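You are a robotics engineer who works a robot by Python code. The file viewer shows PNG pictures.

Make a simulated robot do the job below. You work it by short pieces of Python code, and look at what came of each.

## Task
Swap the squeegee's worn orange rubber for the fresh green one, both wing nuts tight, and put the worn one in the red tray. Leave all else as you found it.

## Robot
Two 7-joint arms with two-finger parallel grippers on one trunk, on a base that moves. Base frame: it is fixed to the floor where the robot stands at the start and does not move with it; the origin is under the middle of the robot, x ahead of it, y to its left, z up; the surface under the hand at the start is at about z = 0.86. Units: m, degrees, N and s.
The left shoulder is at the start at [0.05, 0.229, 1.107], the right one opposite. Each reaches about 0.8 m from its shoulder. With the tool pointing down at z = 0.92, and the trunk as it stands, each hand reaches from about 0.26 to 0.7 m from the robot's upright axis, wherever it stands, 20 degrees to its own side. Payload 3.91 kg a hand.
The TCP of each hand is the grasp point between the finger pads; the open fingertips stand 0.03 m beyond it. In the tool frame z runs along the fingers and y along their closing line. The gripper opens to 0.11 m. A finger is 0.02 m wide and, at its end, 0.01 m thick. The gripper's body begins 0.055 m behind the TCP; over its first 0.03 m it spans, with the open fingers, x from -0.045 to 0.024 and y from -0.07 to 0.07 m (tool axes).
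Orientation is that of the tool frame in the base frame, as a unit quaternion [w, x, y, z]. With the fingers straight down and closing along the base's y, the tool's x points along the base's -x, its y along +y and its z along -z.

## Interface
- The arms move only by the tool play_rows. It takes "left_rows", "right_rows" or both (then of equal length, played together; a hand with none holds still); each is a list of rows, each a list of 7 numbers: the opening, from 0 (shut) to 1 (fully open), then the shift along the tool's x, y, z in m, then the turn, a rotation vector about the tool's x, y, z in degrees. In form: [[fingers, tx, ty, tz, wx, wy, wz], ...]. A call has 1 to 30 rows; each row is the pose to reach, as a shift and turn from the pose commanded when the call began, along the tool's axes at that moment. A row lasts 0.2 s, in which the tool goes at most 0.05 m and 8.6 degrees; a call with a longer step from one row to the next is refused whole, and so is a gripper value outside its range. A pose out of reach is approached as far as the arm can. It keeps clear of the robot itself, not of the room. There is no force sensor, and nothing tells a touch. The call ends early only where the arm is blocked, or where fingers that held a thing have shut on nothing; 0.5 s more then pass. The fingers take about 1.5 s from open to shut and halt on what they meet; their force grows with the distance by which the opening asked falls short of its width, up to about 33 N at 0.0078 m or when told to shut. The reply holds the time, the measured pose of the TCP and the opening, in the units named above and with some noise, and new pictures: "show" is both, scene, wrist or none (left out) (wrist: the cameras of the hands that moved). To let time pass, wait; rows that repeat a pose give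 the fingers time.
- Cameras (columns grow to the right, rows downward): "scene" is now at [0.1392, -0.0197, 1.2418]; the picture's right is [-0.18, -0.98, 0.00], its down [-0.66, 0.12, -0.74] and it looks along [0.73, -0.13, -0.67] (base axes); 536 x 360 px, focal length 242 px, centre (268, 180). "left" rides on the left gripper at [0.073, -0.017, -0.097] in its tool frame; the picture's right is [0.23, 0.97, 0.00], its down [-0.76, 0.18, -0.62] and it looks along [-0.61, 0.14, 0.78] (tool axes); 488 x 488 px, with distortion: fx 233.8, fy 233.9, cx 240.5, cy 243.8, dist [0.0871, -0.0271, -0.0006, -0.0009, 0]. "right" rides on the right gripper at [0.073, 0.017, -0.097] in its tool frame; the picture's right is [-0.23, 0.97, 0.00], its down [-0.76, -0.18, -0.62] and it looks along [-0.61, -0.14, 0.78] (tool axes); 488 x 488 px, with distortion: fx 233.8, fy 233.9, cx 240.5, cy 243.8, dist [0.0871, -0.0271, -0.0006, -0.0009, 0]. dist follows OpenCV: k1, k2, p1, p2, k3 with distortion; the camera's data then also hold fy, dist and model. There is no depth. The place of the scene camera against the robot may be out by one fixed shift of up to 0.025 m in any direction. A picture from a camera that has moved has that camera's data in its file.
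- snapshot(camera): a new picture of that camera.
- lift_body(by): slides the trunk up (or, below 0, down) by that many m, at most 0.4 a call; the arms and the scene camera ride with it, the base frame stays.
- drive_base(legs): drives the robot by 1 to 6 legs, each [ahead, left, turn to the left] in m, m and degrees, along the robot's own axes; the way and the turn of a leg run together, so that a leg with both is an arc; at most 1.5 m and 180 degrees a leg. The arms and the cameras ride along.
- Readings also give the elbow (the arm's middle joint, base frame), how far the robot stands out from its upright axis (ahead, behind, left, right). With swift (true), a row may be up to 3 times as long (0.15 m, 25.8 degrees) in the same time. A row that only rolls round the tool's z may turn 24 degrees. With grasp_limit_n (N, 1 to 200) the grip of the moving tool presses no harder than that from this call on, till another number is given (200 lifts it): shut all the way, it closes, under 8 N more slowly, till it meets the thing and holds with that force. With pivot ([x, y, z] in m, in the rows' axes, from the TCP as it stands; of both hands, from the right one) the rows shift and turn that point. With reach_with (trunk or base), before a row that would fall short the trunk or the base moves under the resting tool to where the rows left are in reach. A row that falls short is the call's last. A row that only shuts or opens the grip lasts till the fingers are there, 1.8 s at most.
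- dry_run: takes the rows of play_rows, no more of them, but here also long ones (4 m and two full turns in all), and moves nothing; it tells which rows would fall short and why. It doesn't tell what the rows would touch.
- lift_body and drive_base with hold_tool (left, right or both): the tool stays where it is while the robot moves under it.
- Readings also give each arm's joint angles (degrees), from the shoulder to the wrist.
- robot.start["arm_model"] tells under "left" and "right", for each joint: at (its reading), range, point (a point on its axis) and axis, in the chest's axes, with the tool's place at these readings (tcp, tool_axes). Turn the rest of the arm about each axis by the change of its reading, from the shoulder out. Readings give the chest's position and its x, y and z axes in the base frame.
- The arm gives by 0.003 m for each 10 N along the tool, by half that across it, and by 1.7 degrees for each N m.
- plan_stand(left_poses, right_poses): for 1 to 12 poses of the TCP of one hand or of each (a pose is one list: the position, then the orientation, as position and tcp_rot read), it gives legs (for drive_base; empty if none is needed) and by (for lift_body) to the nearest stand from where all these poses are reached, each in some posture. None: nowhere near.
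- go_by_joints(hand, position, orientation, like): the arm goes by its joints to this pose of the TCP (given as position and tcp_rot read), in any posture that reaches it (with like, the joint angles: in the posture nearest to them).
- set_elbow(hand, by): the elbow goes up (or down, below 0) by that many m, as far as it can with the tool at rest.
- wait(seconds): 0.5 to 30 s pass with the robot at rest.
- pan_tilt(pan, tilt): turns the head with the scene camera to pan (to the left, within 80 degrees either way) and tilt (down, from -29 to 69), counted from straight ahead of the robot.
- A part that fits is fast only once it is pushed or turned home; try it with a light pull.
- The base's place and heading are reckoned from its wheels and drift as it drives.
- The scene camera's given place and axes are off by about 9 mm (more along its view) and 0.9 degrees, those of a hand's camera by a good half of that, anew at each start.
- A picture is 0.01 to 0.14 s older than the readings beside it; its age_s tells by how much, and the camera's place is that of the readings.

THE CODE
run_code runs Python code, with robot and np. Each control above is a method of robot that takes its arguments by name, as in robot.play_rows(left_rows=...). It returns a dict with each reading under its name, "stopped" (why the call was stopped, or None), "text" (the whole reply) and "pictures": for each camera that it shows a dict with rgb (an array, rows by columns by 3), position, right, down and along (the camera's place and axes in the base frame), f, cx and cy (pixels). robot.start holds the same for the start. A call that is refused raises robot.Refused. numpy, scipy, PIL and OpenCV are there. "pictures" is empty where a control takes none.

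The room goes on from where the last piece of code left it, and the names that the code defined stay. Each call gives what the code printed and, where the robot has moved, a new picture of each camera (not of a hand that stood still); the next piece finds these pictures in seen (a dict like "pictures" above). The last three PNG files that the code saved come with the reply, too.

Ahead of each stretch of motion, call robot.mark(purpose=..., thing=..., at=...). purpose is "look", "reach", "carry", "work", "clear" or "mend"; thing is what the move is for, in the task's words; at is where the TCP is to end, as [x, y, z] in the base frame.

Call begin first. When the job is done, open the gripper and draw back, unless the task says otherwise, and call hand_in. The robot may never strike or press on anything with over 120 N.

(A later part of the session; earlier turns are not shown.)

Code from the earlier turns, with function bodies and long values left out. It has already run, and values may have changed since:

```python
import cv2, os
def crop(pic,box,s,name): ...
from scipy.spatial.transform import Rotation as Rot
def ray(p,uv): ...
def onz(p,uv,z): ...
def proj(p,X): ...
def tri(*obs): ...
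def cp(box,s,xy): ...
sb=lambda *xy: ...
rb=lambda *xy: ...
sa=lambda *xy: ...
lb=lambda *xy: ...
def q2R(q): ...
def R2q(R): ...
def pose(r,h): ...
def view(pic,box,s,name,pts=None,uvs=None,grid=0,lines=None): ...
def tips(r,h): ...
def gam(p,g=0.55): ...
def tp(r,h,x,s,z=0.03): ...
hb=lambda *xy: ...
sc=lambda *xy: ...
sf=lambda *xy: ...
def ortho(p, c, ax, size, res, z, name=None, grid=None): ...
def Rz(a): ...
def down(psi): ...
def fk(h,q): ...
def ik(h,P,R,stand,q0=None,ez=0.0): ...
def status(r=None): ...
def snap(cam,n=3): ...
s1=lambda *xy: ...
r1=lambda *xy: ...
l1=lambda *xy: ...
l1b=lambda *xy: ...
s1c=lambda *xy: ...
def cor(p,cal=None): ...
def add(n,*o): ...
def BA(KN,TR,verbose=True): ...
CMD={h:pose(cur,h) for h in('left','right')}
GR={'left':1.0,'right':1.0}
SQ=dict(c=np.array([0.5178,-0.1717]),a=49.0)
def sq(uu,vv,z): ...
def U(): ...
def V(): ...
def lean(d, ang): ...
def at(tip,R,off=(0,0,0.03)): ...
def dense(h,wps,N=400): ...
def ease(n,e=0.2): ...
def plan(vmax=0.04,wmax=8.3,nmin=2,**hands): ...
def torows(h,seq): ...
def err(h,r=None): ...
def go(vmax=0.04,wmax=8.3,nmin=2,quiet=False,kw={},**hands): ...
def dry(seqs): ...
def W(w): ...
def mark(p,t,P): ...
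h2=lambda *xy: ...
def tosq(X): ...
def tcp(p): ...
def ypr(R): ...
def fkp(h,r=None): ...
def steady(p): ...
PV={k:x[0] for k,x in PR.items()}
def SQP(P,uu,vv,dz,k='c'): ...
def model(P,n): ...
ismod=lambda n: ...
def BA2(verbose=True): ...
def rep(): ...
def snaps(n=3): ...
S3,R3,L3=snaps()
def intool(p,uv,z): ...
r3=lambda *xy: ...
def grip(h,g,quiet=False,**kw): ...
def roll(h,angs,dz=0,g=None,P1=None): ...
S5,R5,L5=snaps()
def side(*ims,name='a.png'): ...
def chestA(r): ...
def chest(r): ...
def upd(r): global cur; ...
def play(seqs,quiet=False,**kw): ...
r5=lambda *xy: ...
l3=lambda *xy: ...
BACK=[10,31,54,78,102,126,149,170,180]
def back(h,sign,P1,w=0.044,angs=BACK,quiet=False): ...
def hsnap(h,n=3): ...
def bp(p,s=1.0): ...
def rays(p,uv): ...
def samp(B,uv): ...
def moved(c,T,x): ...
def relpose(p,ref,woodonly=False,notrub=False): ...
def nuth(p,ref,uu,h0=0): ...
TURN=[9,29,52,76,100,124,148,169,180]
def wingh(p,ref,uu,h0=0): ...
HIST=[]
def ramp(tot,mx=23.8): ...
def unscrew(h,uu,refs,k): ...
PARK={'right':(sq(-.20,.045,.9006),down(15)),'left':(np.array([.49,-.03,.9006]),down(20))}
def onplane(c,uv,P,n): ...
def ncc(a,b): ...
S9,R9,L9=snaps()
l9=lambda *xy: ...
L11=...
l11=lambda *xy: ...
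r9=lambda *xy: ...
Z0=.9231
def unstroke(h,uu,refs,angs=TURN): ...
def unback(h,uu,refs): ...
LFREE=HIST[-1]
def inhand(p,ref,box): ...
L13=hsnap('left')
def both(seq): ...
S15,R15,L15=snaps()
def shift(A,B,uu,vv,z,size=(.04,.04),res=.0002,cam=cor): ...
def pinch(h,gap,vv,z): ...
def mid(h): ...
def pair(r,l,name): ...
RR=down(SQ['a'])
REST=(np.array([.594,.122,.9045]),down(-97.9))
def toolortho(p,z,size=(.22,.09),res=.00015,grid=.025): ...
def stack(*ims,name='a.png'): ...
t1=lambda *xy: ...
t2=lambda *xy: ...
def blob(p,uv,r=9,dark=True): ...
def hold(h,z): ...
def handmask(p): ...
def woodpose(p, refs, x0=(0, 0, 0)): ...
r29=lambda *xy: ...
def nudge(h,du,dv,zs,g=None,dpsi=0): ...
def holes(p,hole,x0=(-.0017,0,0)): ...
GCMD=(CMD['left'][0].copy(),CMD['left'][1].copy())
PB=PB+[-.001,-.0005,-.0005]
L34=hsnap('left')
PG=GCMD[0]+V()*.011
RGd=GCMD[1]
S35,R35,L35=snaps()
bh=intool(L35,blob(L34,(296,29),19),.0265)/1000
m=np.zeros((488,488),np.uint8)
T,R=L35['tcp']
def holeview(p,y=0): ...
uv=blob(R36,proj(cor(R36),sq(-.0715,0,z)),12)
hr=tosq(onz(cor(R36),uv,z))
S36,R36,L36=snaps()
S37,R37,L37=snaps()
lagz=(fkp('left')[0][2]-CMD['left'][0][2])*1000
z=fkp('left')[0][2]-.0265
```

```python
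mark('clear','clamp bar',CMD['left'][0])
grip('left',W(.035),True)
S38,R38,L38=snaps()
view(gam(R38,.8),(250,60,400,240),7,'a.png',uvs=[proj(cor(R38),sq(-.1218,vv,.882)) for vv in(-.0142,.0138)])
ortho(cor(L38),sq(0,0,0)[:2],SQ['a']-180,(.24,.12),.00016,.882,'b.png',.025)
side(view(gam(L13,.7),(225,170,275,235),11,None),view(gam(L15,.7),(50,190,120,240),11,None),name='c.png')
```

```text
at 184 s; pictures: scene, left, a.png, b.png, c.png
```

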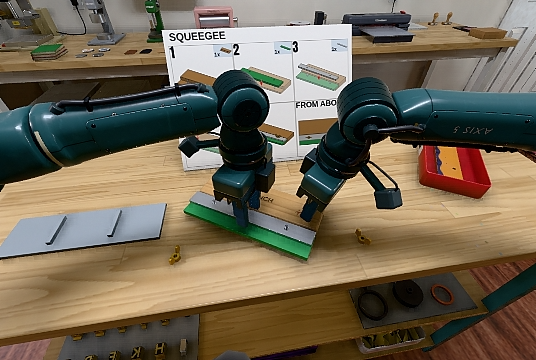

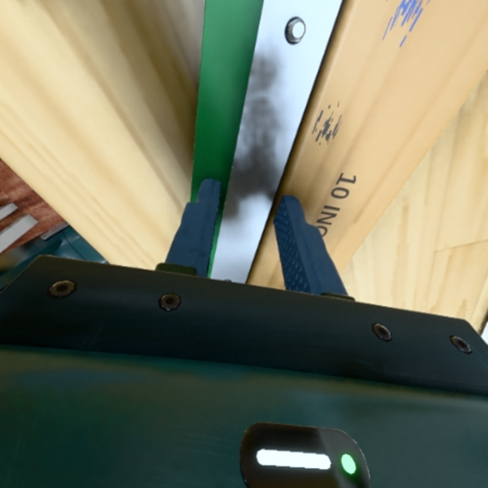

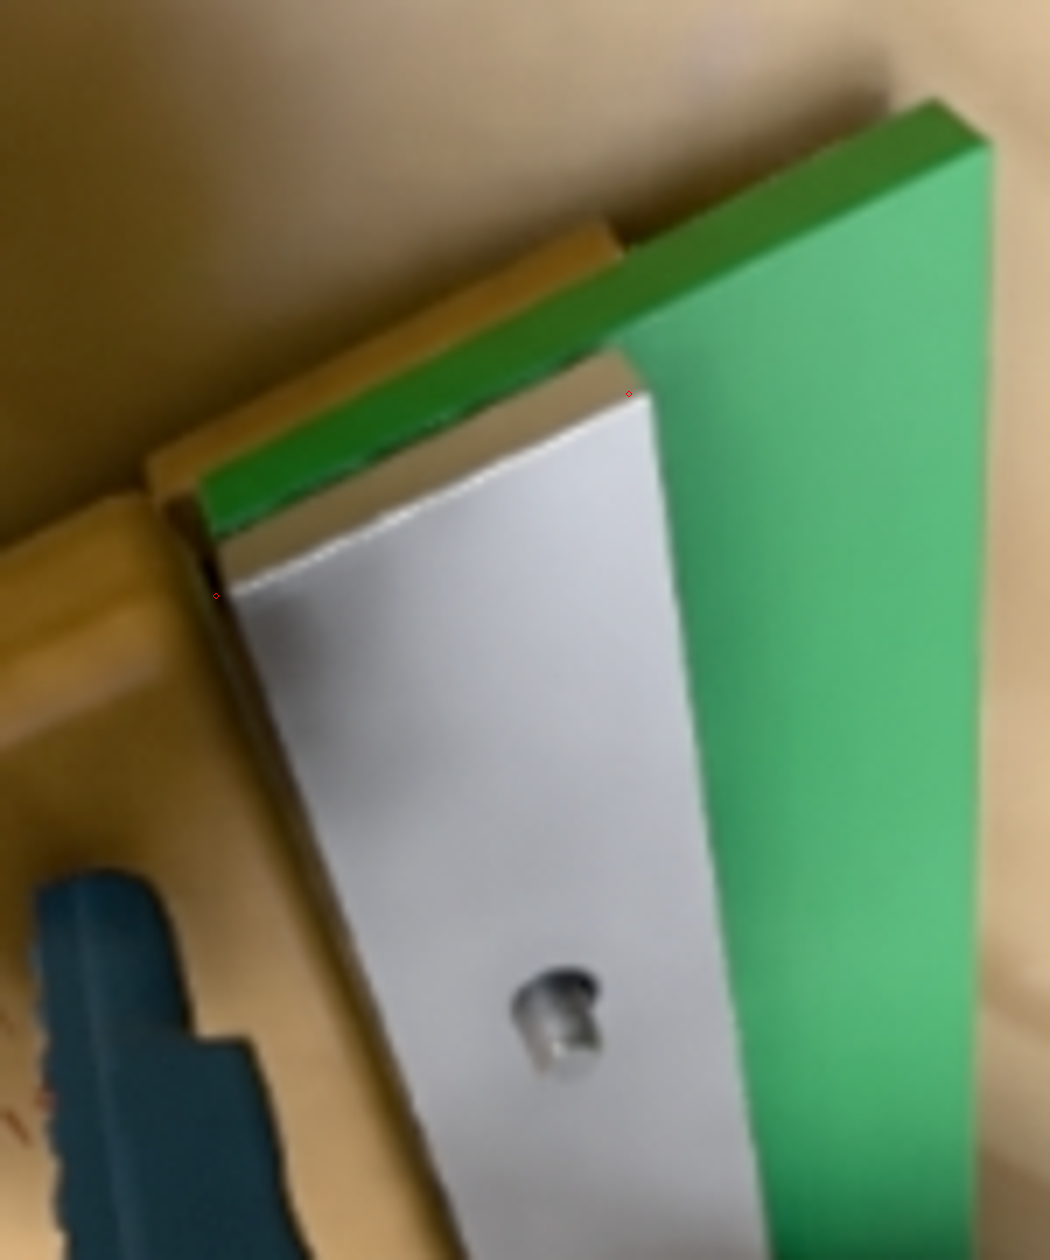

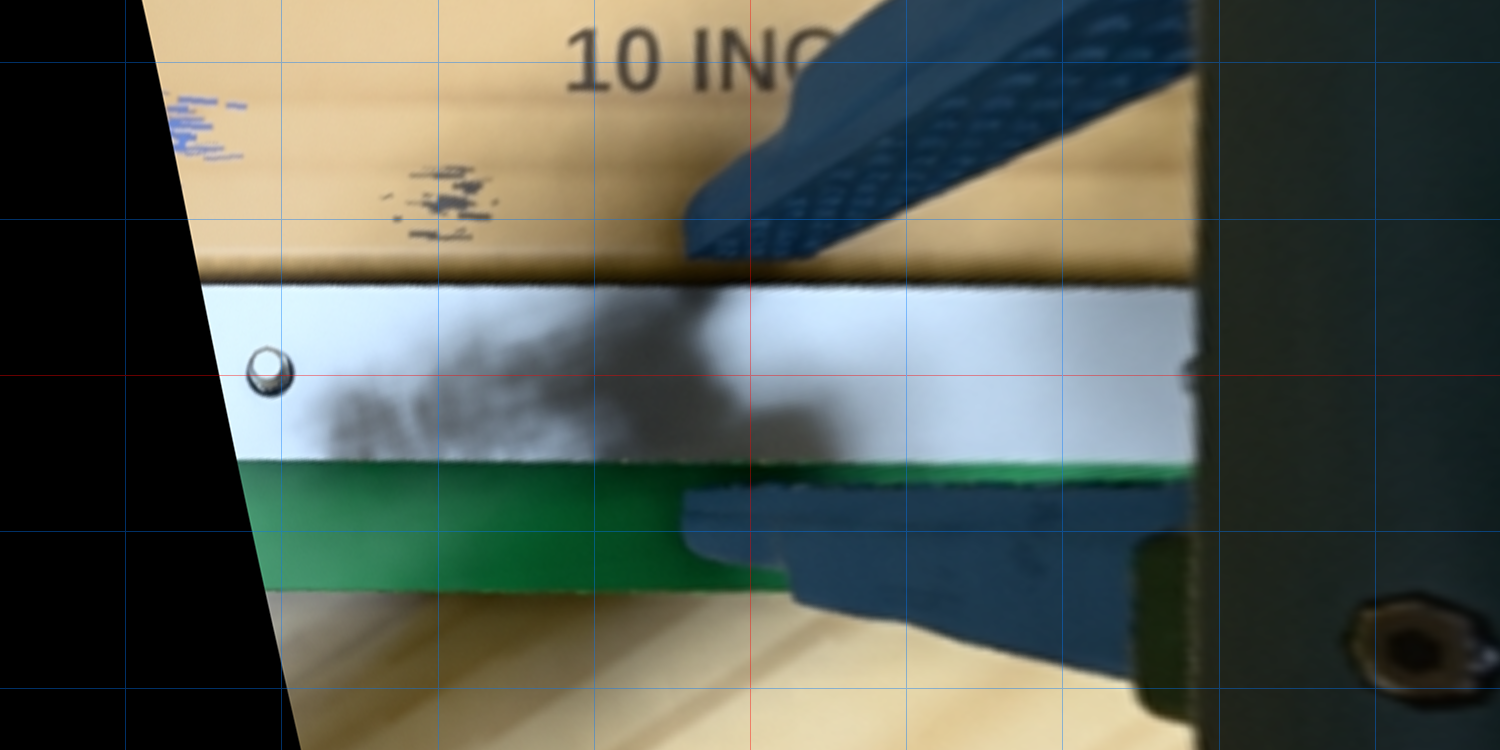

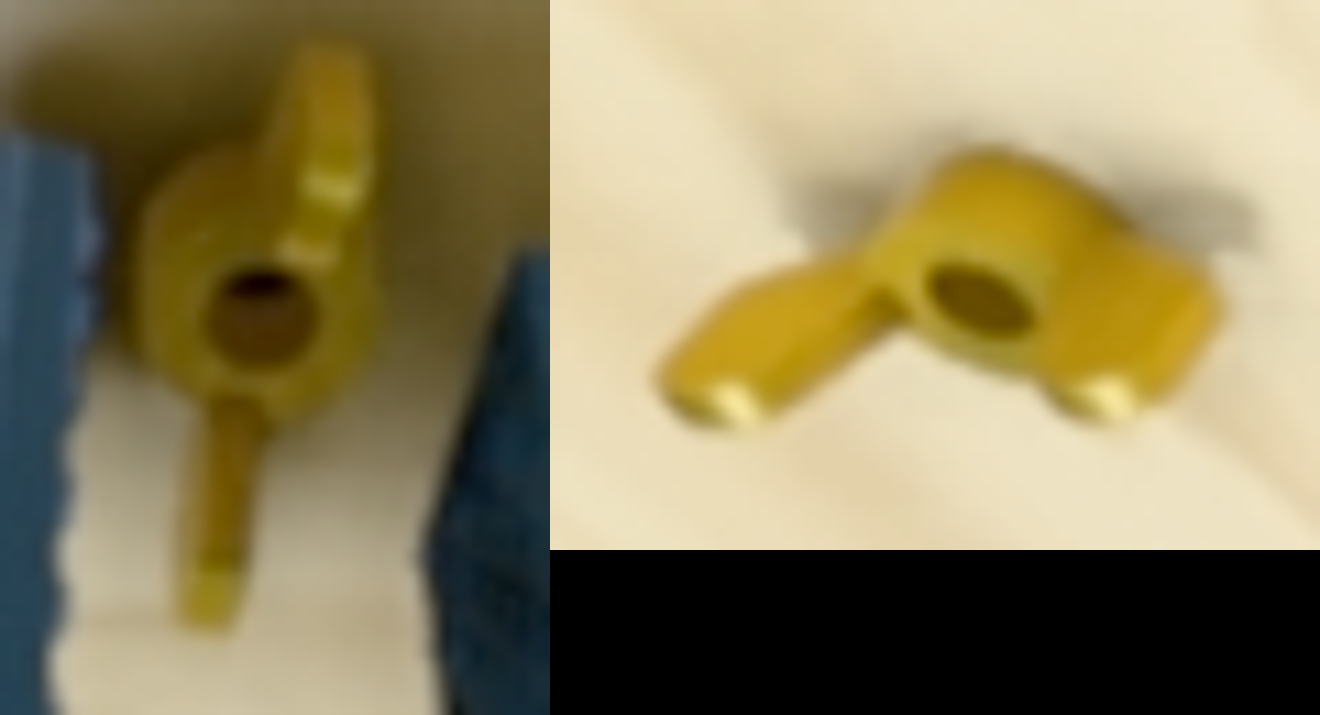

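```python
o13=(cor(L13),cp((225,170),11,(262,319)));o15=(cor(L15),cp((50,190),11,(430,299)))
NL,e=tri(o13,o15);print(NL,e,L13['tcp'][0],intool(L13,o13[1],L13['tcp'][0][2]-NL[2]))
R=PARK['left'][1];P=np.array([NL[0],NL[1],.8995])
assert np.linalg.norm(P-PARK['left'][0])<.006
mark('reach','left wing nut',P)
go(vmax=.035,left=[(CMD['left'][0]+[0,0,.016],down(-128),W(.035)),(np.array([.497,-.085,.938]),down(-65),W(.03)),(P+[0,0,.02],R,W(.03))])
L39=hsnap('left');uv=proj(cor(L39),NL);print(uv)
view(gam(L39,.7),(225,155,280,220),14,'a.png',uvs=[uv])
```

```text
[ 0.4841 -0.0346  0.8669] [array([ 0.1, -0. ]), array([0.1, 0. ])] [ 0.4842 -0.0347  0.9021] [ 0.2621 -0.1748 35.1228]
t 187.4 trunk [-0.333, 0.17] []
  left [  82.  -117.7  919.4] fk-cmd [-0.4  1.7 -0.1] [-0.11 -0.06  0.22] read-cmd [-0.5  0.   1. ] [-0.14 -0.09  0.18] w 0.0294 [85.1, 36.7, -85.4, 117.9, 87.3, -93.2, 62.2]
  right [-106.3   49.7  915.4] fk-cmd [-0.8  0.3  5. ] [-0.03 -0.19  0.14] read-cmd [-0.8  0.8  6. ] [-0.09 -0.31  0.19] w 0.0263 [86.1, 49.4, -88.1, 122.1, -99.2, 80.2, -147.9]
[246.3561 187.0497]
at 187 s; pictures: scene, left, a.png
```

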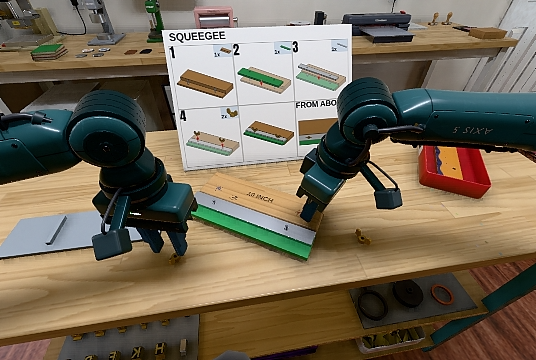

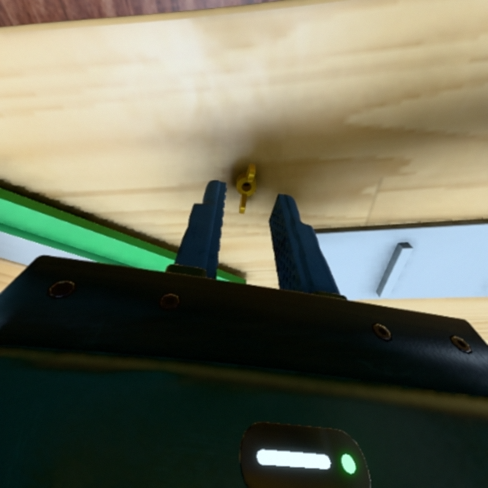

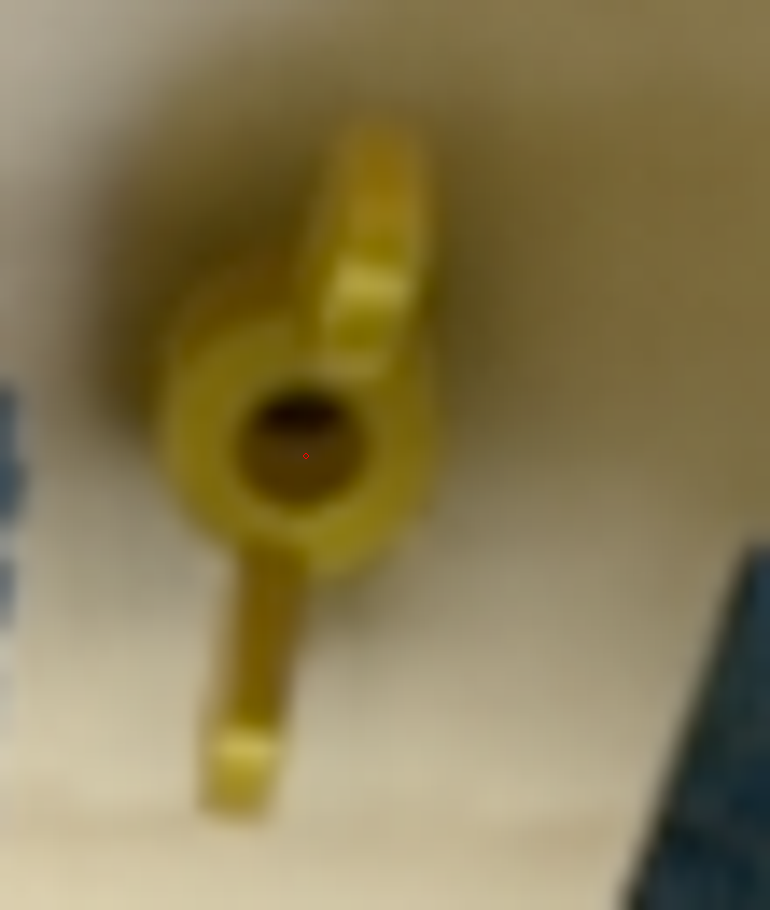

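```python
NL2=onz(cor(L39),cp((225,155),14,(302,448)),NL[2]);d=NL2-L39['tcp'][0];P=CMD['left'][0]+d;P[2]=.8998;R=CMD['left'][1];print(d)
play({'left':[(P+[0,0,z],R,W(.024)) for z in(.012,.004,0)]})
L40=hsnap('left');uv=blob(L40,proj(cor(L40),NL2),7);NI=intool(L40,uv,L40['tcp'][0][2]-NL[2]);print(uv,NI)
P=P+R@[NI[0]/1000*.7,NI[1]/1000*.7,0]
play({'left':[(P,R,0)]})
L41=hsnap('left')
side(*[view(gam(q,.7),(225,165,275,235),11,None) for q in (L40,L41,HIST[-3])])
print(inhand(L41,HIST[-3],(248,171,263,195)),inhand(L41,L40,(248,171,263,186)))
```

```text
[ 0.0001 -0.0015 -0.0528]
t 188.3 trunk [-0.333, 0.17] []
  left [  81.1 -116.7  900.2] fk-cmd [-0.3  1.8  0.4] [-0.15 -0.23  0.22] read-cmd [-0.6  1.8  0.2] [-0.14 -0.09  0.04] w 0.0245 [83.0, 36.5, -86.8, 117.7, 84.4, -91.6, 62.2]
  right [-106.3   49.8  915.4] fk-cmd [-0.7  0.3  5. ] [-0.03 -0.19  0.14] read-cmd [-0.7  0.8  6. ] [-0.09 -0.31  0.19] w 0.0263 [86.1, 49.4, -88.1, 122.1, -99.2, 80.2, -147.9]
(np.float64(248.2836476362697), np.float64(200.6646861276156)) [-0.1894 -0.1192 33.2537]
t 189.1 trunk [-0.333, 0.17] []
  left [  79.8 -116.9  900.3] fk-cmd [-1.4  1.1  0.5] [-0.07 -0.12  0.13] read-cmd [-0.5  0.4  0.6] [-0.14 -0.09  0.04] w 0.0026 [83.0, 36.3, -86.8, 117.7, 84.5, -91.7, 62.3]
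  right [-106.3   49.7  915.4] fk-cmd [-0.8  0.3  5. ] [-0.03 -0.19  0.14] read-cmd [-0.7  0.8  6. ] [-0.09 -0.31  0.19] w 0.0263 [86.1, 49.4, -88.1, 122.1, -99.2, 80.2, -147.9]
[ 0.81 -0.4  -0.8 ] [ 0.91  0.2  -1.7 ]
at 189 s; pictures: scene, left, a.png
```

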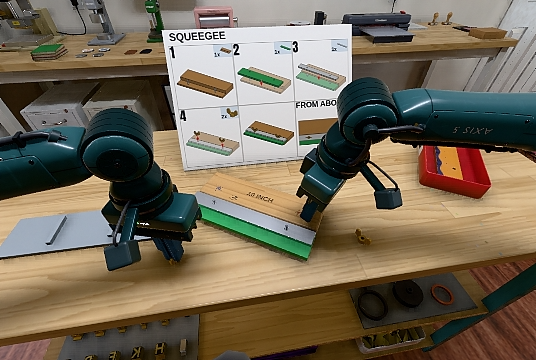

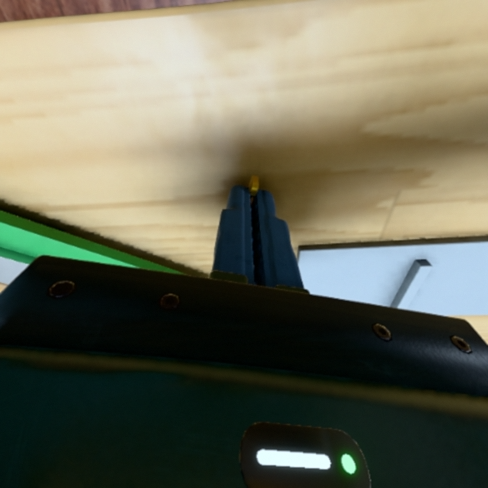

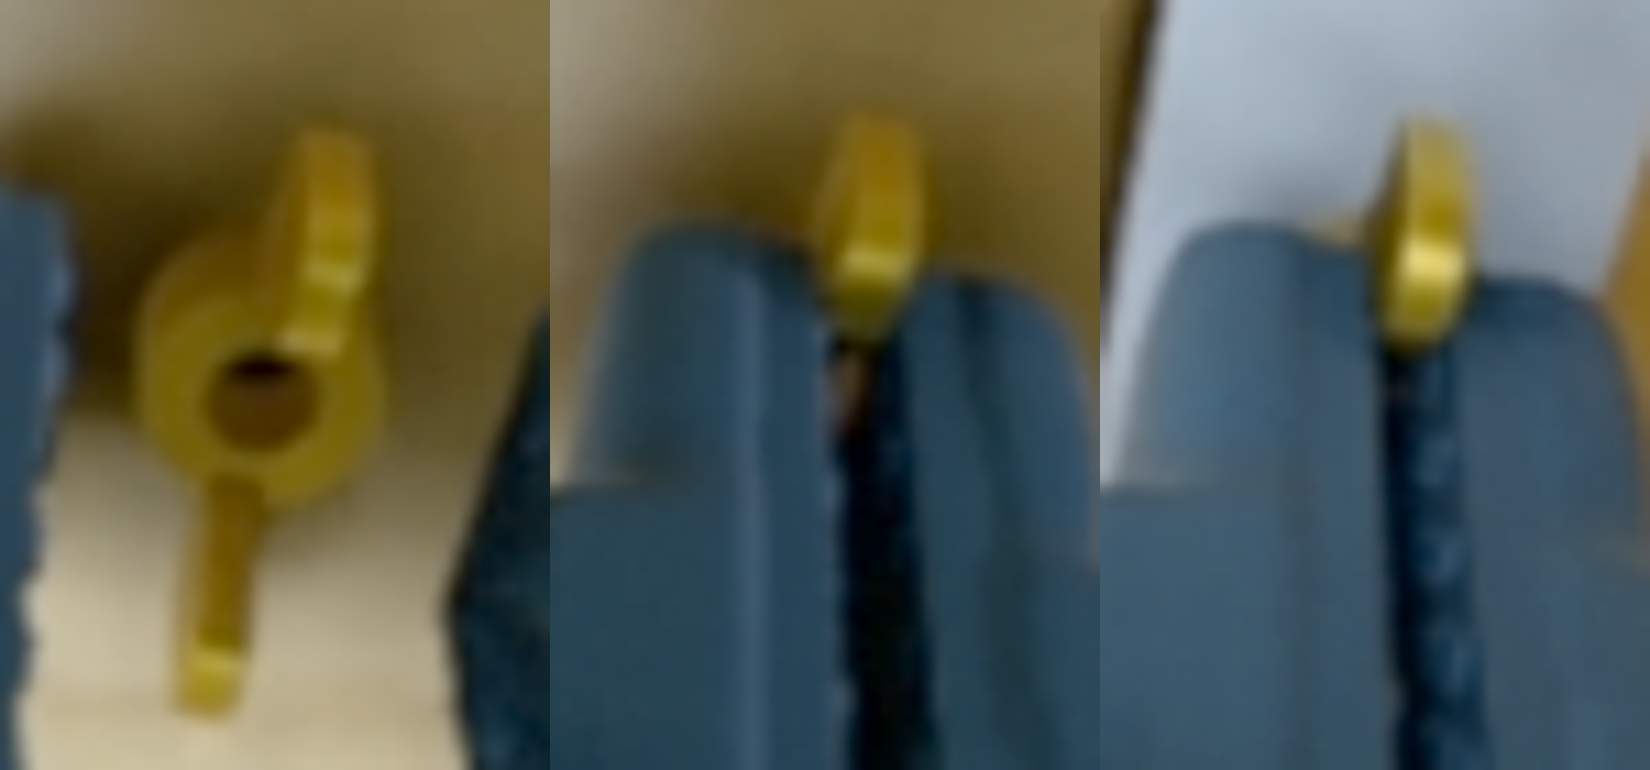

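```python
L8=HIST[-3]
PS=sq(.0763,.0006,.935)
mark('carry','left wing nut',[PS[0],PS[1],.927])
go(vmax=.03,left=[(CMD['left'][0]+[0,0,.02],down(-20),0),(sq(.078,-.05,.944),down(15),0),(PS+[0,0,.005],down(47),0),(PS,RR,0)])
L42=hsnap('left');L42['green']=True
print(tosq(L8['tcp'][0]),woodpose(L8,[L11]),woodpose(LFREE,[L11]),woodpose(HIST[-5],[L11]),woodpose(HIST[-7],[L11]))
print(tosq(L42['tcp'][0]),woodpose(L42,[L11],(-.0016,0,0)),inhand(L42,L8,(248,171,263,195)))
side(*[view(gam(q,.7),(225,165,275,235),11,None) for q in (L42,L8)])
```

```text
t 191.8 trunk [-0.333, 0.17] []
  left [ 76.7  -0.3 935.5] fk-cmd [-0.5  0.9  0.5] [ 0.27 -0.03 -0.05] read-cmd [-0.1 -0.3 -0.3] [ 0.15 -0.06 -0.13] w 0.0026 [87.1, 18.3, -84.1, 88.9, 87.1, -95.2, 125.2]
  right [-106.3   49.7  915.5] fk-cmd [-0.8  0.3  5.1] [-0.03 -0.19  0.14] read-cmd [-0.7  0.9  6. ] [-0.09 -0.31  0.19] w 0.0262 [86.1, 49.4, -88.1, 122.1, -99.2, 80.2, -147.9]
[ 76.   -0.1 927.7] (array([ 75. ,   0. , 927.3]), array([49.  , -0.29,  0.29]), 1.0) (array([ 74.5,  -0.2, 929.5]), array([48.92, -0.52, -0.06]), 0.99) (array([ 75.3,  -0. , 926.1]), array([48.87, -0.05,  0.32]), 1.0) (array([ 74.6,  -0.2, 926.1]), array([48.71, -0.06, -0.06]), 1.0)
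[ 76.3  -0.2 935.4] (array([ 73.4,  -0.4, 936. ]), array([49.  , -0.19,  0.13]), 0.99) [ 0.99 -0.4  -0.2 ]
at 192 s; pictures: scene, left, a.png
```

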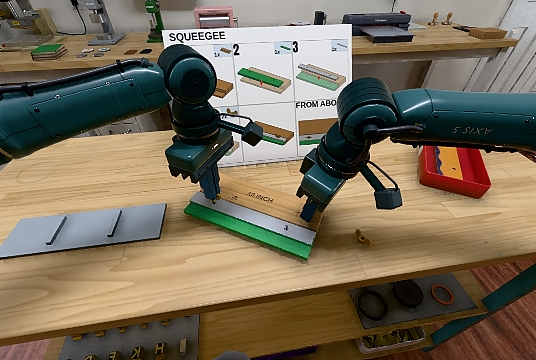

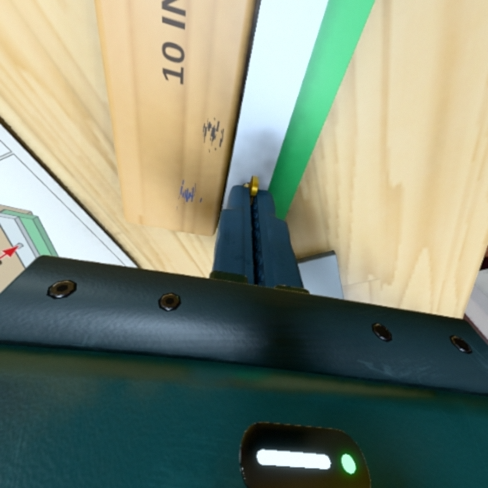

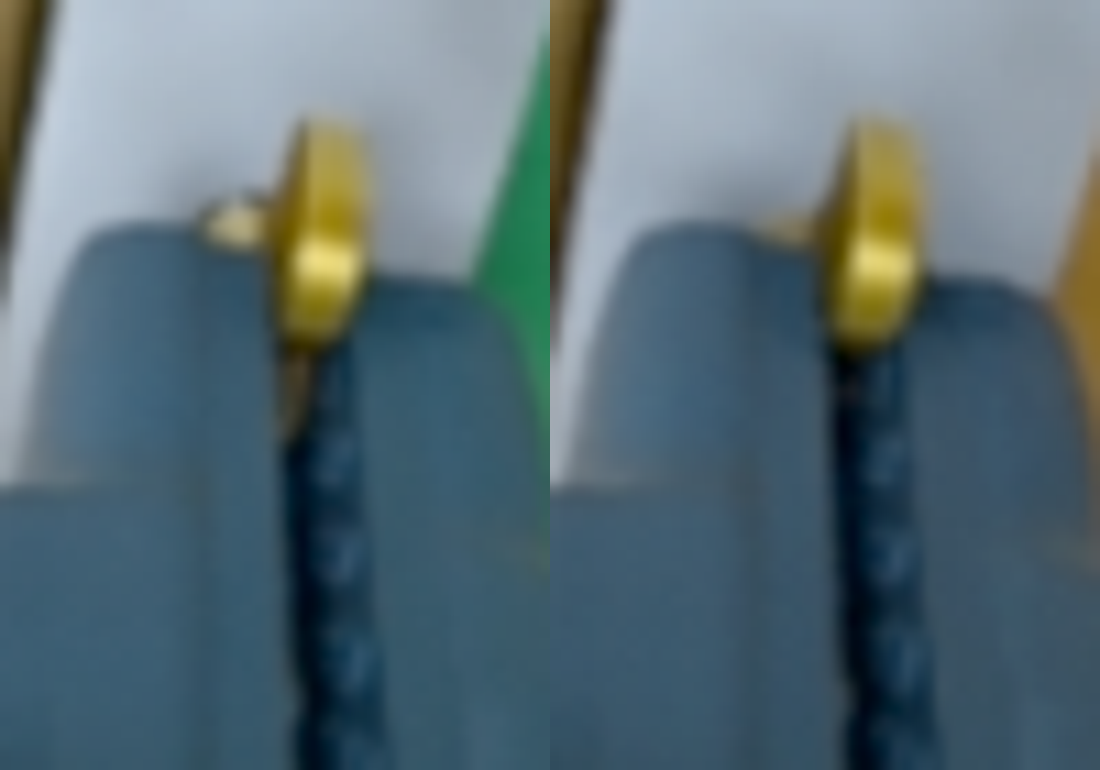

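```python
def where(h,refs,x0):
    p=hsnap(h);p['green']=True;a=woodpose(p,refs,x0);return p,a
play({'left':nudge('left',.0016,.0003,(.9325,))},True)
p,a=where('left',[L11],(-.0028,0,0));print(a,tosq(p['tcp'][0]))
du,dv=(75.1-a[0][0])/1000,(0-a[0][1])/1000
if np.hypot(du,dv)<.0012:
    play({'left':nudge('left',du*.7,dv*.7,(.9315,.9295,.9275,.926))})
    L43,a=where('left',[L11],(-.0028,0,0));print(a,tosq(L43['tcp'][0]),inhand(L43,L8,(248,171,263,195)))
    side(*[view(gam(q,.7),(225,165,275,235),11,None) for q in (L43,L8)])
```

```text
(array([ 75. ,   0.4, 933.6]), array([48.88, -0.2 ,  0.12]), 1.0) [ 77.8   0.5 933.4]
t 193.3 trunk [-0.333, 0.17] []
  left [ 77.5  -0.8 928.2] fk-cmd [-1.4  0.5  2.2] [ 0.13 -0.11 -0.24] read-cmd [-2.  -0.5  1.2] [ 0.05 -0.1  -0.23] w 0.0026 [87.3, 18.7, -85.7, 89.2, 87.3, -93.5, 125.0]
  right [-106.    50.   915.6] fk-cmd [-0.3  0.4  5.3] [ 0.04 -0.32  0.15] read-cmd [-0.7  1.   6. ] [-0.09 -0.31  0.19] w 0.0263 [86.1, 49.4, -88.1, 122.1, -99.3, 80.1, -147.9]
(array([ 74.7,  -0.2, 928.2]), array([48.64, -0.16,  0.  ]), 1.0) [ 77.3  -0.9 928.1] [ 0.99 -0.4  -0.2 ]
at 193 s; pictures: scene, left, a.png
```

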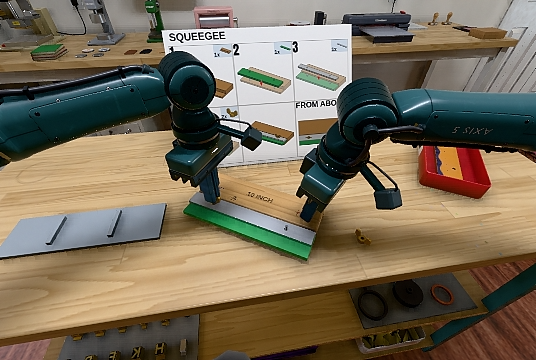

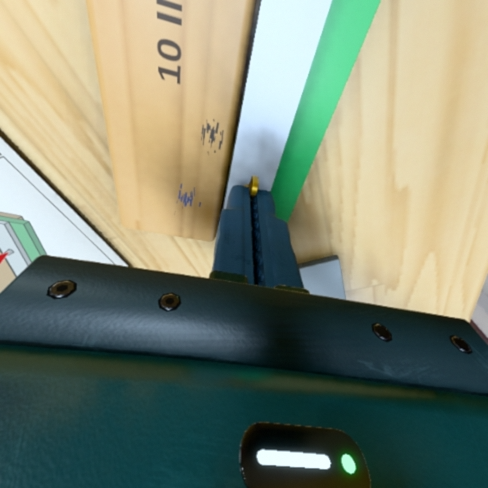

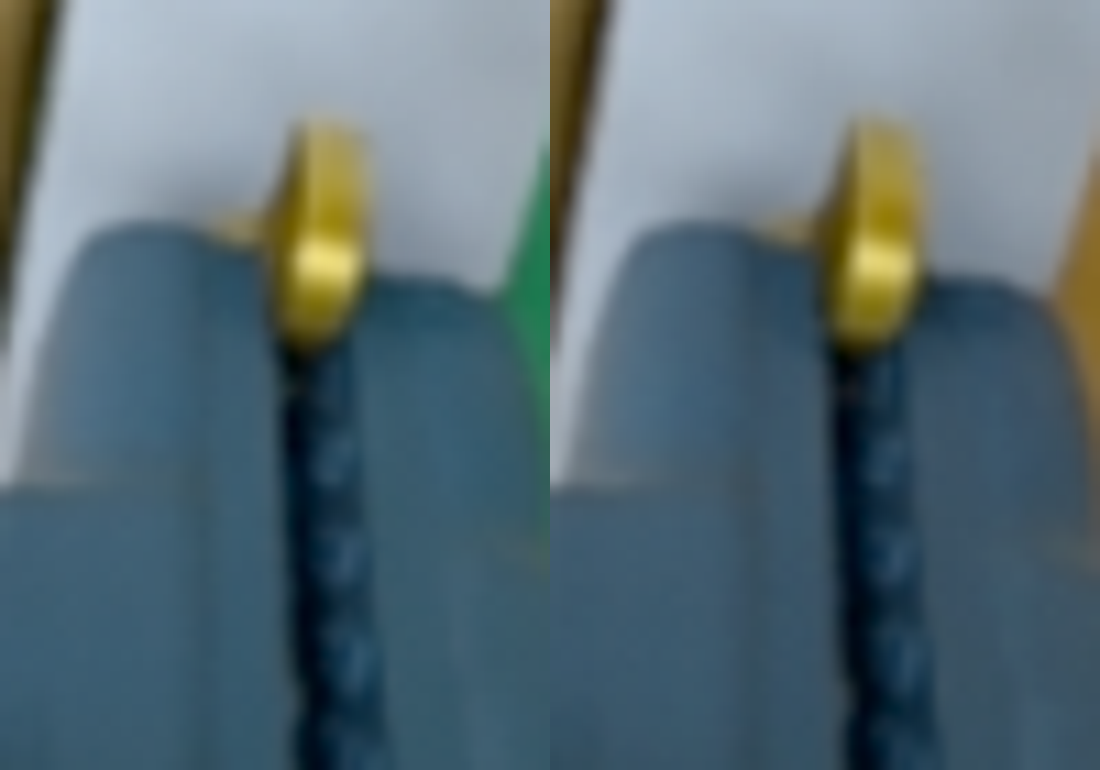

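```python
def nuth2(p,ref,st,h0):
    cr=ref.get('vis') or cor(ref);zt=PV['zb']+PV['hs'];hr=ref.get('h',0)
    sr=np.sign(ref['tcp'][1][:,0]@U());s=np.sign(p['tcp'][1][:,0]@U())
    g=np.mgrid[-8.5:8.6:.4,-8.5:8.6:.4].reshape(2,-1).T/1000;rr=np.hypot(*g.T);g=g[(rr>.004)&(rr<.0085)&((np.abs(g[:,1])>.003))]
    L=[(a,b,0) for a,b in g]+[(k*a,b,.009) for k in(-1,1) for a in np.arange(.009,.0195,.0004) for b in np.arange(-.003,.0031,.0004)]
    mk=lambda s:np.array([sq(st[0]+s*a,st[1]+s*b,zt+z) for a,b,z in L]);ch=lambda a:a[:,0]-a[:,2]
    a=ch(samp(bp(ref),proj(cr,mk(sr)+[0,0,hr/1000])));B=bp(p);hs=np.arange(h0-3,h0+4,.05);X=mk(s)
    cc=[np.corrcoef(a,ch(samp(B,proj(p['vis'],X+[0,0,h/1000]))))[0,1] for h in hs]
    return round(float(hs[np.argmax(cc)]),2),round(float(max(cc)),2)
STC={'left':(.0775,.0003)};STV={'left':(.0748,.0001),'right':(-.075,.0002)};HN={'left':4.8}
REF={'left':dict(a=L11,b=L9,nut=L9),'right':dict(a=R5,b=R3,nut=R3)};X0=(-.0025,0,0)
SH=[]
def yawlag(h): return Rot.from_matrix(fkp(h)[1]@CMD[h][1].T).as_rotvec(degrees=True)[2]
def scr(h,angs=TURN,press=.0006,close=True):
    HN[h]-=angs[-1]/360
    play({h:([(CMD[h][0],CMD[h][1],0)] if close else [])+roll(h,[-a for a in angs],g=0,P1=sq(*STC[h],Z0+HN[h]/1000-press))},True)
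    p,a=where(h,[REF[h]['b']],X0);SH.append(p)
    print(round(HN[h],2),'end',a,'cmd',round(CMD[h][0][2]*1000,1),'fk',tosq(fkp(h)[0]),'w',cur[h+'_grip_width'],'yawlag',round(yawlag(h),2))
def scrback(h,angs=BACK):
    back(h,1,sq(*STC[h],Z0+HN[h]/1000),angs=angs,quiet=True)
    p,a=where(h,[REF[h]['a']],X0);SH.append(p);b=nuth2(p,REF[h]['nut'],STV[h],HN[h]);print('    open',a,'nut',b);return b[0]
mark('work','left wing nut',sq(*STC['left'],Z0))
scr('left',ramp(180,18),press=.0015,close=False);x=scrback('left')
side(*[view(gam(p,.7),(220,165,280,245),7,None) for p in SH[-2:]+[HIST[-2]]])
```

```text
4.3 end (array([ 75.2,   0.4, 928.7]), array([-131.27,   -0.01,   -0.12]), 0.97) cmd 925.9 fk [ 77.3  -0.9 927.3] w 0.0026 yawlag -0.17
    open (array([ 74.8,   0.1, 927.9]), array([48.98, -0.28, -0.13]), 1.0) nut (4.05, 0.77)
at 199 s; pictures: scene, left, a.png
```

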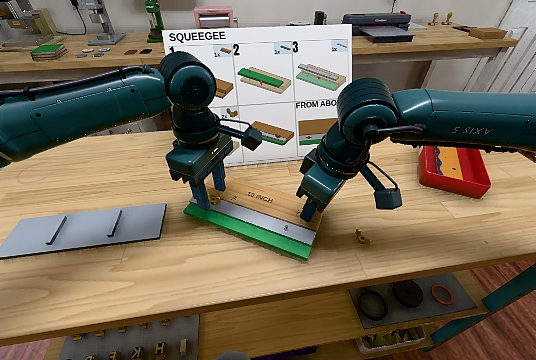

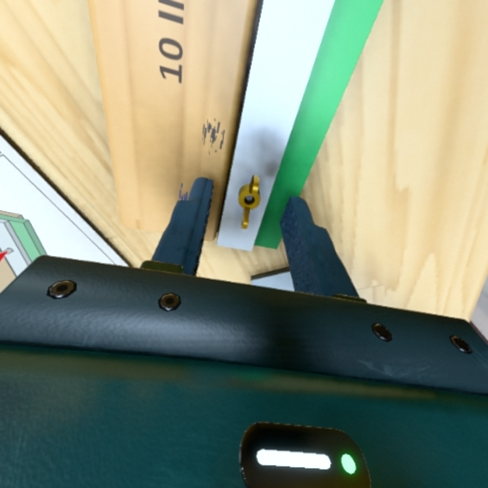

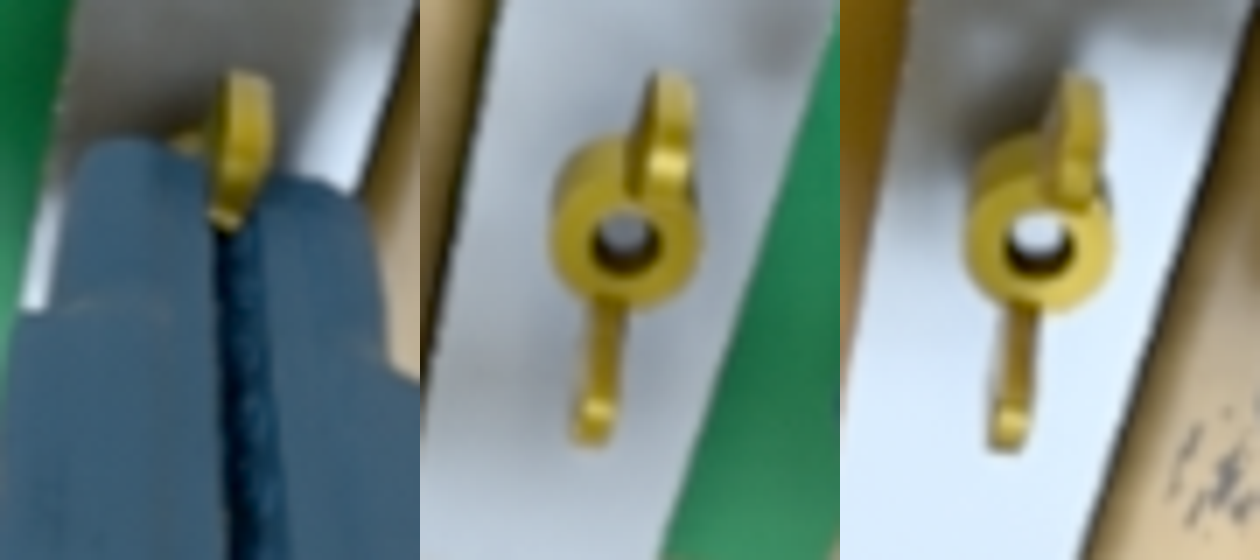

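```python
HN['left']=4.0
SH[-1]['h']=4.0;REF['left']['nut']=SH[-1]
for i in range(6):
    scr('left')
    if cur['left_grip_width']>.004 or abs(yawlag('left'))>.7: print('RESIST');break
    x=scrback('left')
    if abs(x-HN['left'])>.65: print('HEIGHT');break
side(*[view(gam(p,.7),(220,165,280,245),7,None) for p in SH[-4:]])
```

```text
3.5 end (array([ 75.3,   0.4, 928.7]), array([-131.04,   -0.04,   -0.02]), 0.97) cmd 926.0 fk [ 78.1  -0.6 928.2] w 0.0024 yawlag 0.07
    open (array([ 75.2,   0.5, 927.1]), array([48.96, -0.13,  0.12]), 1.0) nut (3.55, 0.99)
3.0 end (array([ 75.2,   0.4, 927.5]), array([-130.92,   -0.07,   -0.05]), 0.98) cmd 925.5 fk [ 77.4  -0.5 926.3] w 0.0024 yawlag -0.04
    open (array([ 75.4,   0.3, 926.1]), array([49.18, -0.16,  0.31]), 1.0) nut (3.05, 1.0)
2.5 end (array([ 74.3,   0.5, 927. ]), array([-131.13,   -0.12,   -0.04]), 0.97) cmd 925.0 fk [ 76.6  -0.5 926.2] w 0.0024 yawlag -0.21
    open (array([ 74.7,  -0.4, 926.4]), array([49.06, -0.22,  0.15]), 1.0) nut (2.5, 0.99)
2.0 end (array([ 75.1,   0.4, 927.5]), array([-131.32,   -0.06,    0.05]), 0.97) cmd 924.5 fk [ 77.9  -0.9 926.6] w 0.0025 yawlag -0.15
    open (array([ 74.9,   0.2, 925.1]), array([48.77, -0.12, -0.13]), 1.0) nut (2.1, 0.99)
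1.5 end (array([ 75. ,   0.5, 925.6]), array([-131.29,   -0.11,   -0.13]), 0.97) cmd 924.0 fk [ 77.2  -1.  924.6] w 0.0026 yawlag -0.18
    open (array([ 74.4,  -0.2, 924.8]), array([48.89, -0.23, -0.14]), 1.0) nut (1.55, 0.99)
1.0 end (array([ 75.5,   0.3, 925.6]), array([-131.37,   -0.08,    0.15]), 0.97) cmd 923.5 fk [ 77.6  -0.7 924.5] w 0.0024 yawlag -0.26
    open (array([ 74.9,   0.1, 925.4]), array([48.99,  0.11,  0.05]), 1.0) nut (1.25, 0.98)
at 235 s; pictures: scene, a.png
```

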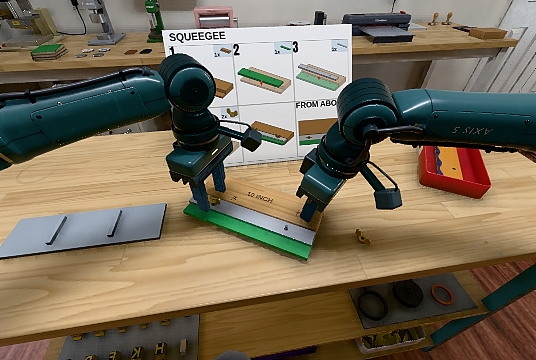

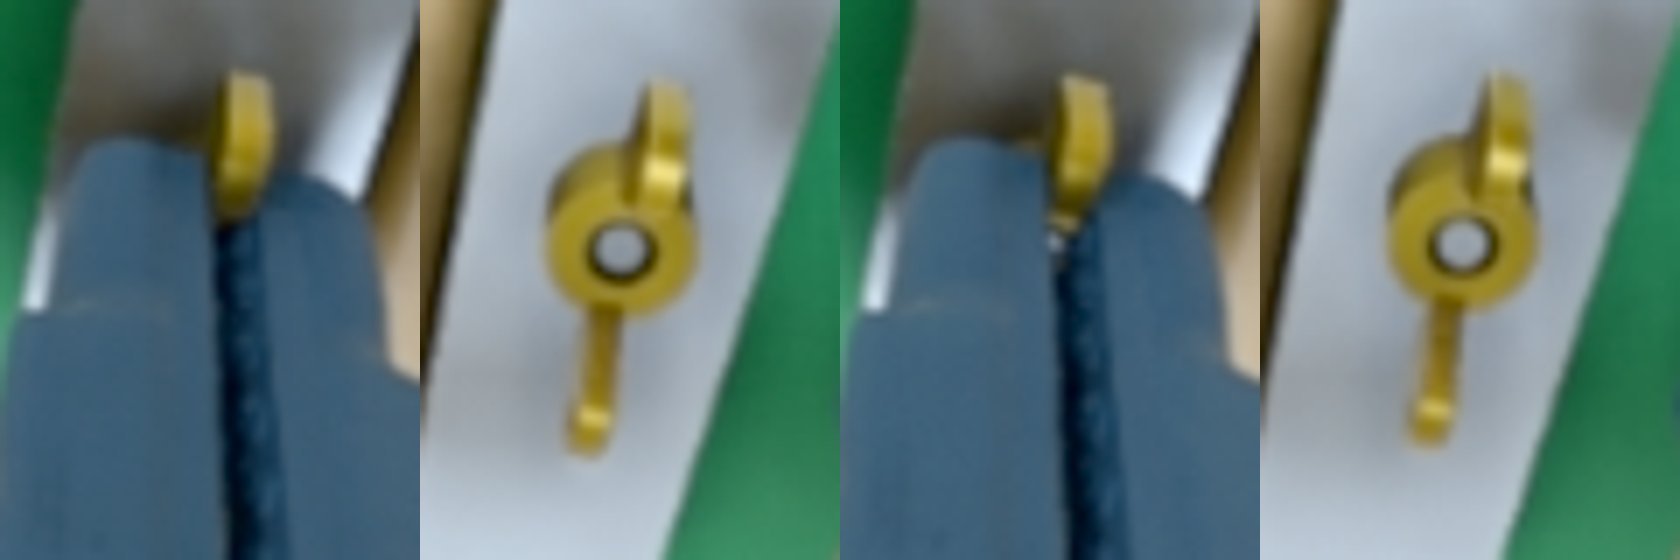

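```python
def step(h,a,close=False):
    HN[h]-=a/360;P=sq(*STC[h],Z0+max(HN[h],0)/1000-.0003)
    seq=([(CMD[h][0],CMD[h][1],0)] if close else [])+roll(h,[-a],g=0,P1=P)
    play({h:seq},True);r=(round(HN[h],3),round(float(yawlag(h)),2),round(float(err(h)[1][2]),2),cur[h+'_grip_width'],cur[h+'_joint angles'][6]);print(r);return r
def snug(h,n=10,a=20):
    for i in range(n):
        r=step(h,a,close=(GR[h]>0))
        if r[1]>.45 or r[3]>.0034: return True
scr('left')
if cur['left_grip_width']<.0034 and yawlag('left')<.45:
    scrback('left');print(snug('left'))
p,a=where('left',[L9,L11],X0);SH.append(p);print(a)
side(*[view(gam(p,.7),(220,165,280,245),7,None) for p in SH[-3:]])
```

```text
0.5 end (array([ 75.6,   0.4, 925.4]), array([-131.23,   -0.05,    0.04]), 0.97) cmd 923.0 fk [ 78.4  -0.8 924.3] w 0.0024 yawlag -0.04
    open (array([ 74.5,  -0.6, 924.5]), array([48.84, -0.27,  0.09]), 1.0) nut (0.65, 0.99)
(0.444, 0.47, 0.28, 0.0029, 105.7)
True
(array([ 75. ,  -0.2, 923.6]), array([29.15, -0.32, -0.08]), 0.96)
at 243 s; pictures: scene, left, a.png
```

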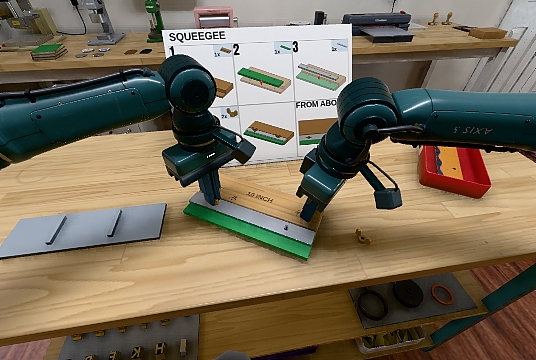

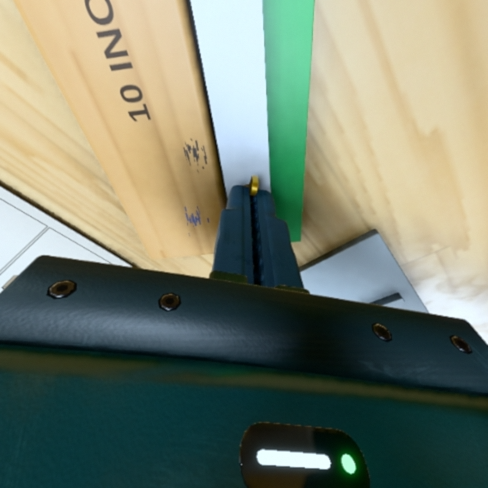

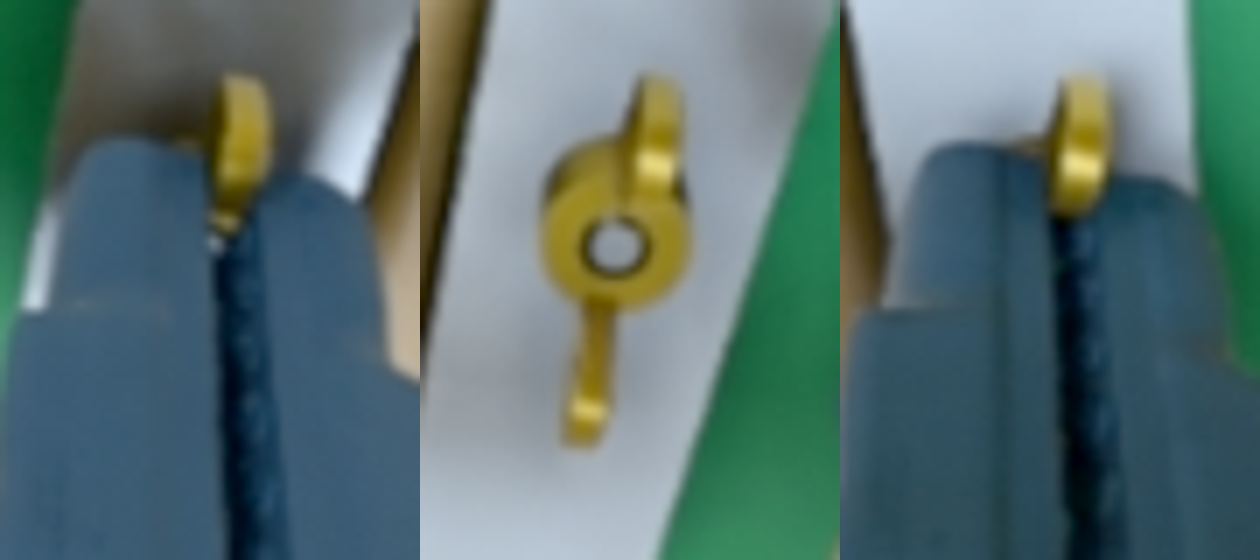

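```python
def snug(h,n=10,a=20):
    for i in range(n):
        r=step(h,a,close=(GR[h]>0))
        if r[1]>1.0 or r[3]>.0038: return True
print(snug('left',4,15))
p,a=where('left',[L9,L11],X0);SH.append(p);print(a)
side(*[view(gam(p,.7),(220,165,280,245),7,None) for p in SH[-3:]])
```

```text
(0.403, 0.58, 0.58, 0.0028, 90.8)
(0.361, 1.2, 1.1, 0.0029, 76.4)
True
(array([ 75. ,  -0.1, 923.5]), array([ 0.13, -0.25,  0.31]), 0.93)
at 244 s; pictures: scene, left, a.png
```

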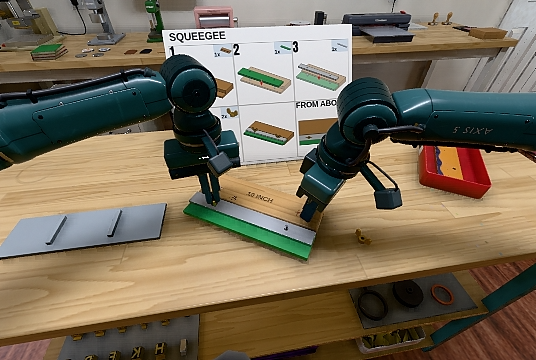

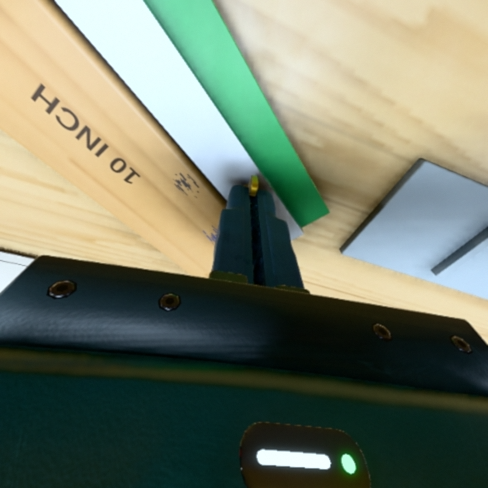

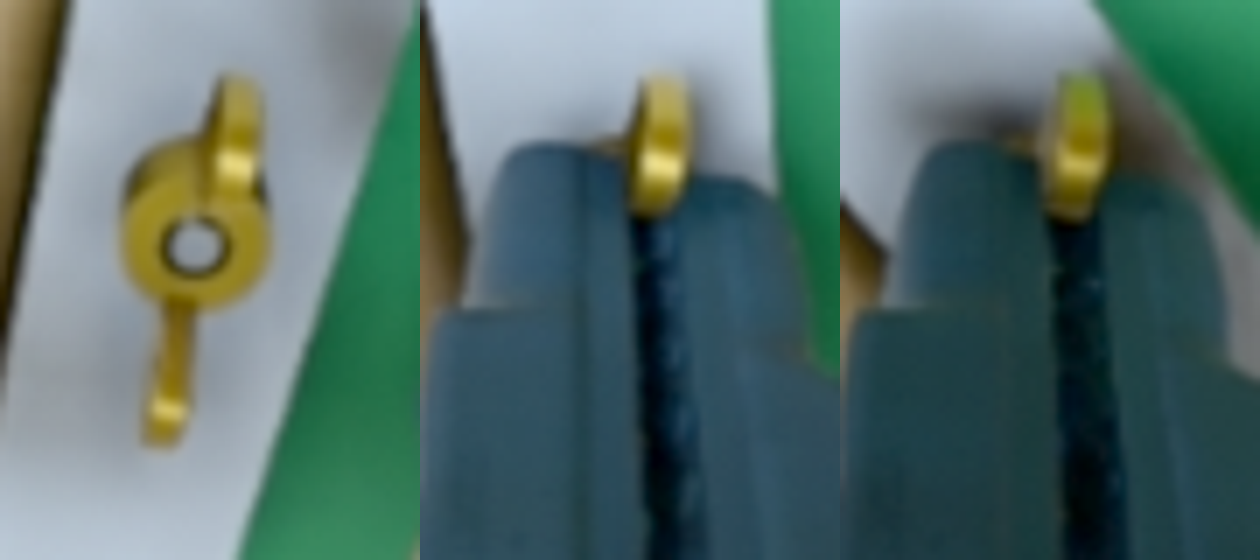

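```python
step('left',8)
p,a=where('left',[L9,L11],X0);SH.append(p);print(a,inhand(p,SH[-2],(248,171,263,195)));rep()
side(*[view(gam(p,.7),(220,165,280,245),7,None) for p in SH[-3:]])
```

```text
(0.339, 1.11, 1.07, 0.0037, 68.5)
(array([ 75. ,  -0.2, 923.4]), array([-7.84, -0.28,  0.25]), 0.91) [ 0.88 -1.4  -0.1 ]
t 244.8 trunk [-0.333, 0.17] []
  left [ 77.3  -0.3 923.8] fk-cmd [-0.5  0.2  0.6] [ 0.14 -0.3   1.11] read-cmd [-0.2  0.3  0.1] [ 0.32 -0.37  1.07] w 0.0037 [87.6, 18.6, -86.8, 89.2, 87.4, -92.5, 68.5]
  right [-105.7   49.8  915.7] fk-cmd [-0.3  0.7  5.4] [ 0.03 -0.25  0.04] read-cmd [-0.6  1.2  6. ] [-0.11 -0.19  0.05] w 0.0263 [86.1, 49.4, -88.0, 122.1, -99.2, 80.2, -147.8]
at 245 s; pictures: scene, left, a.png
```

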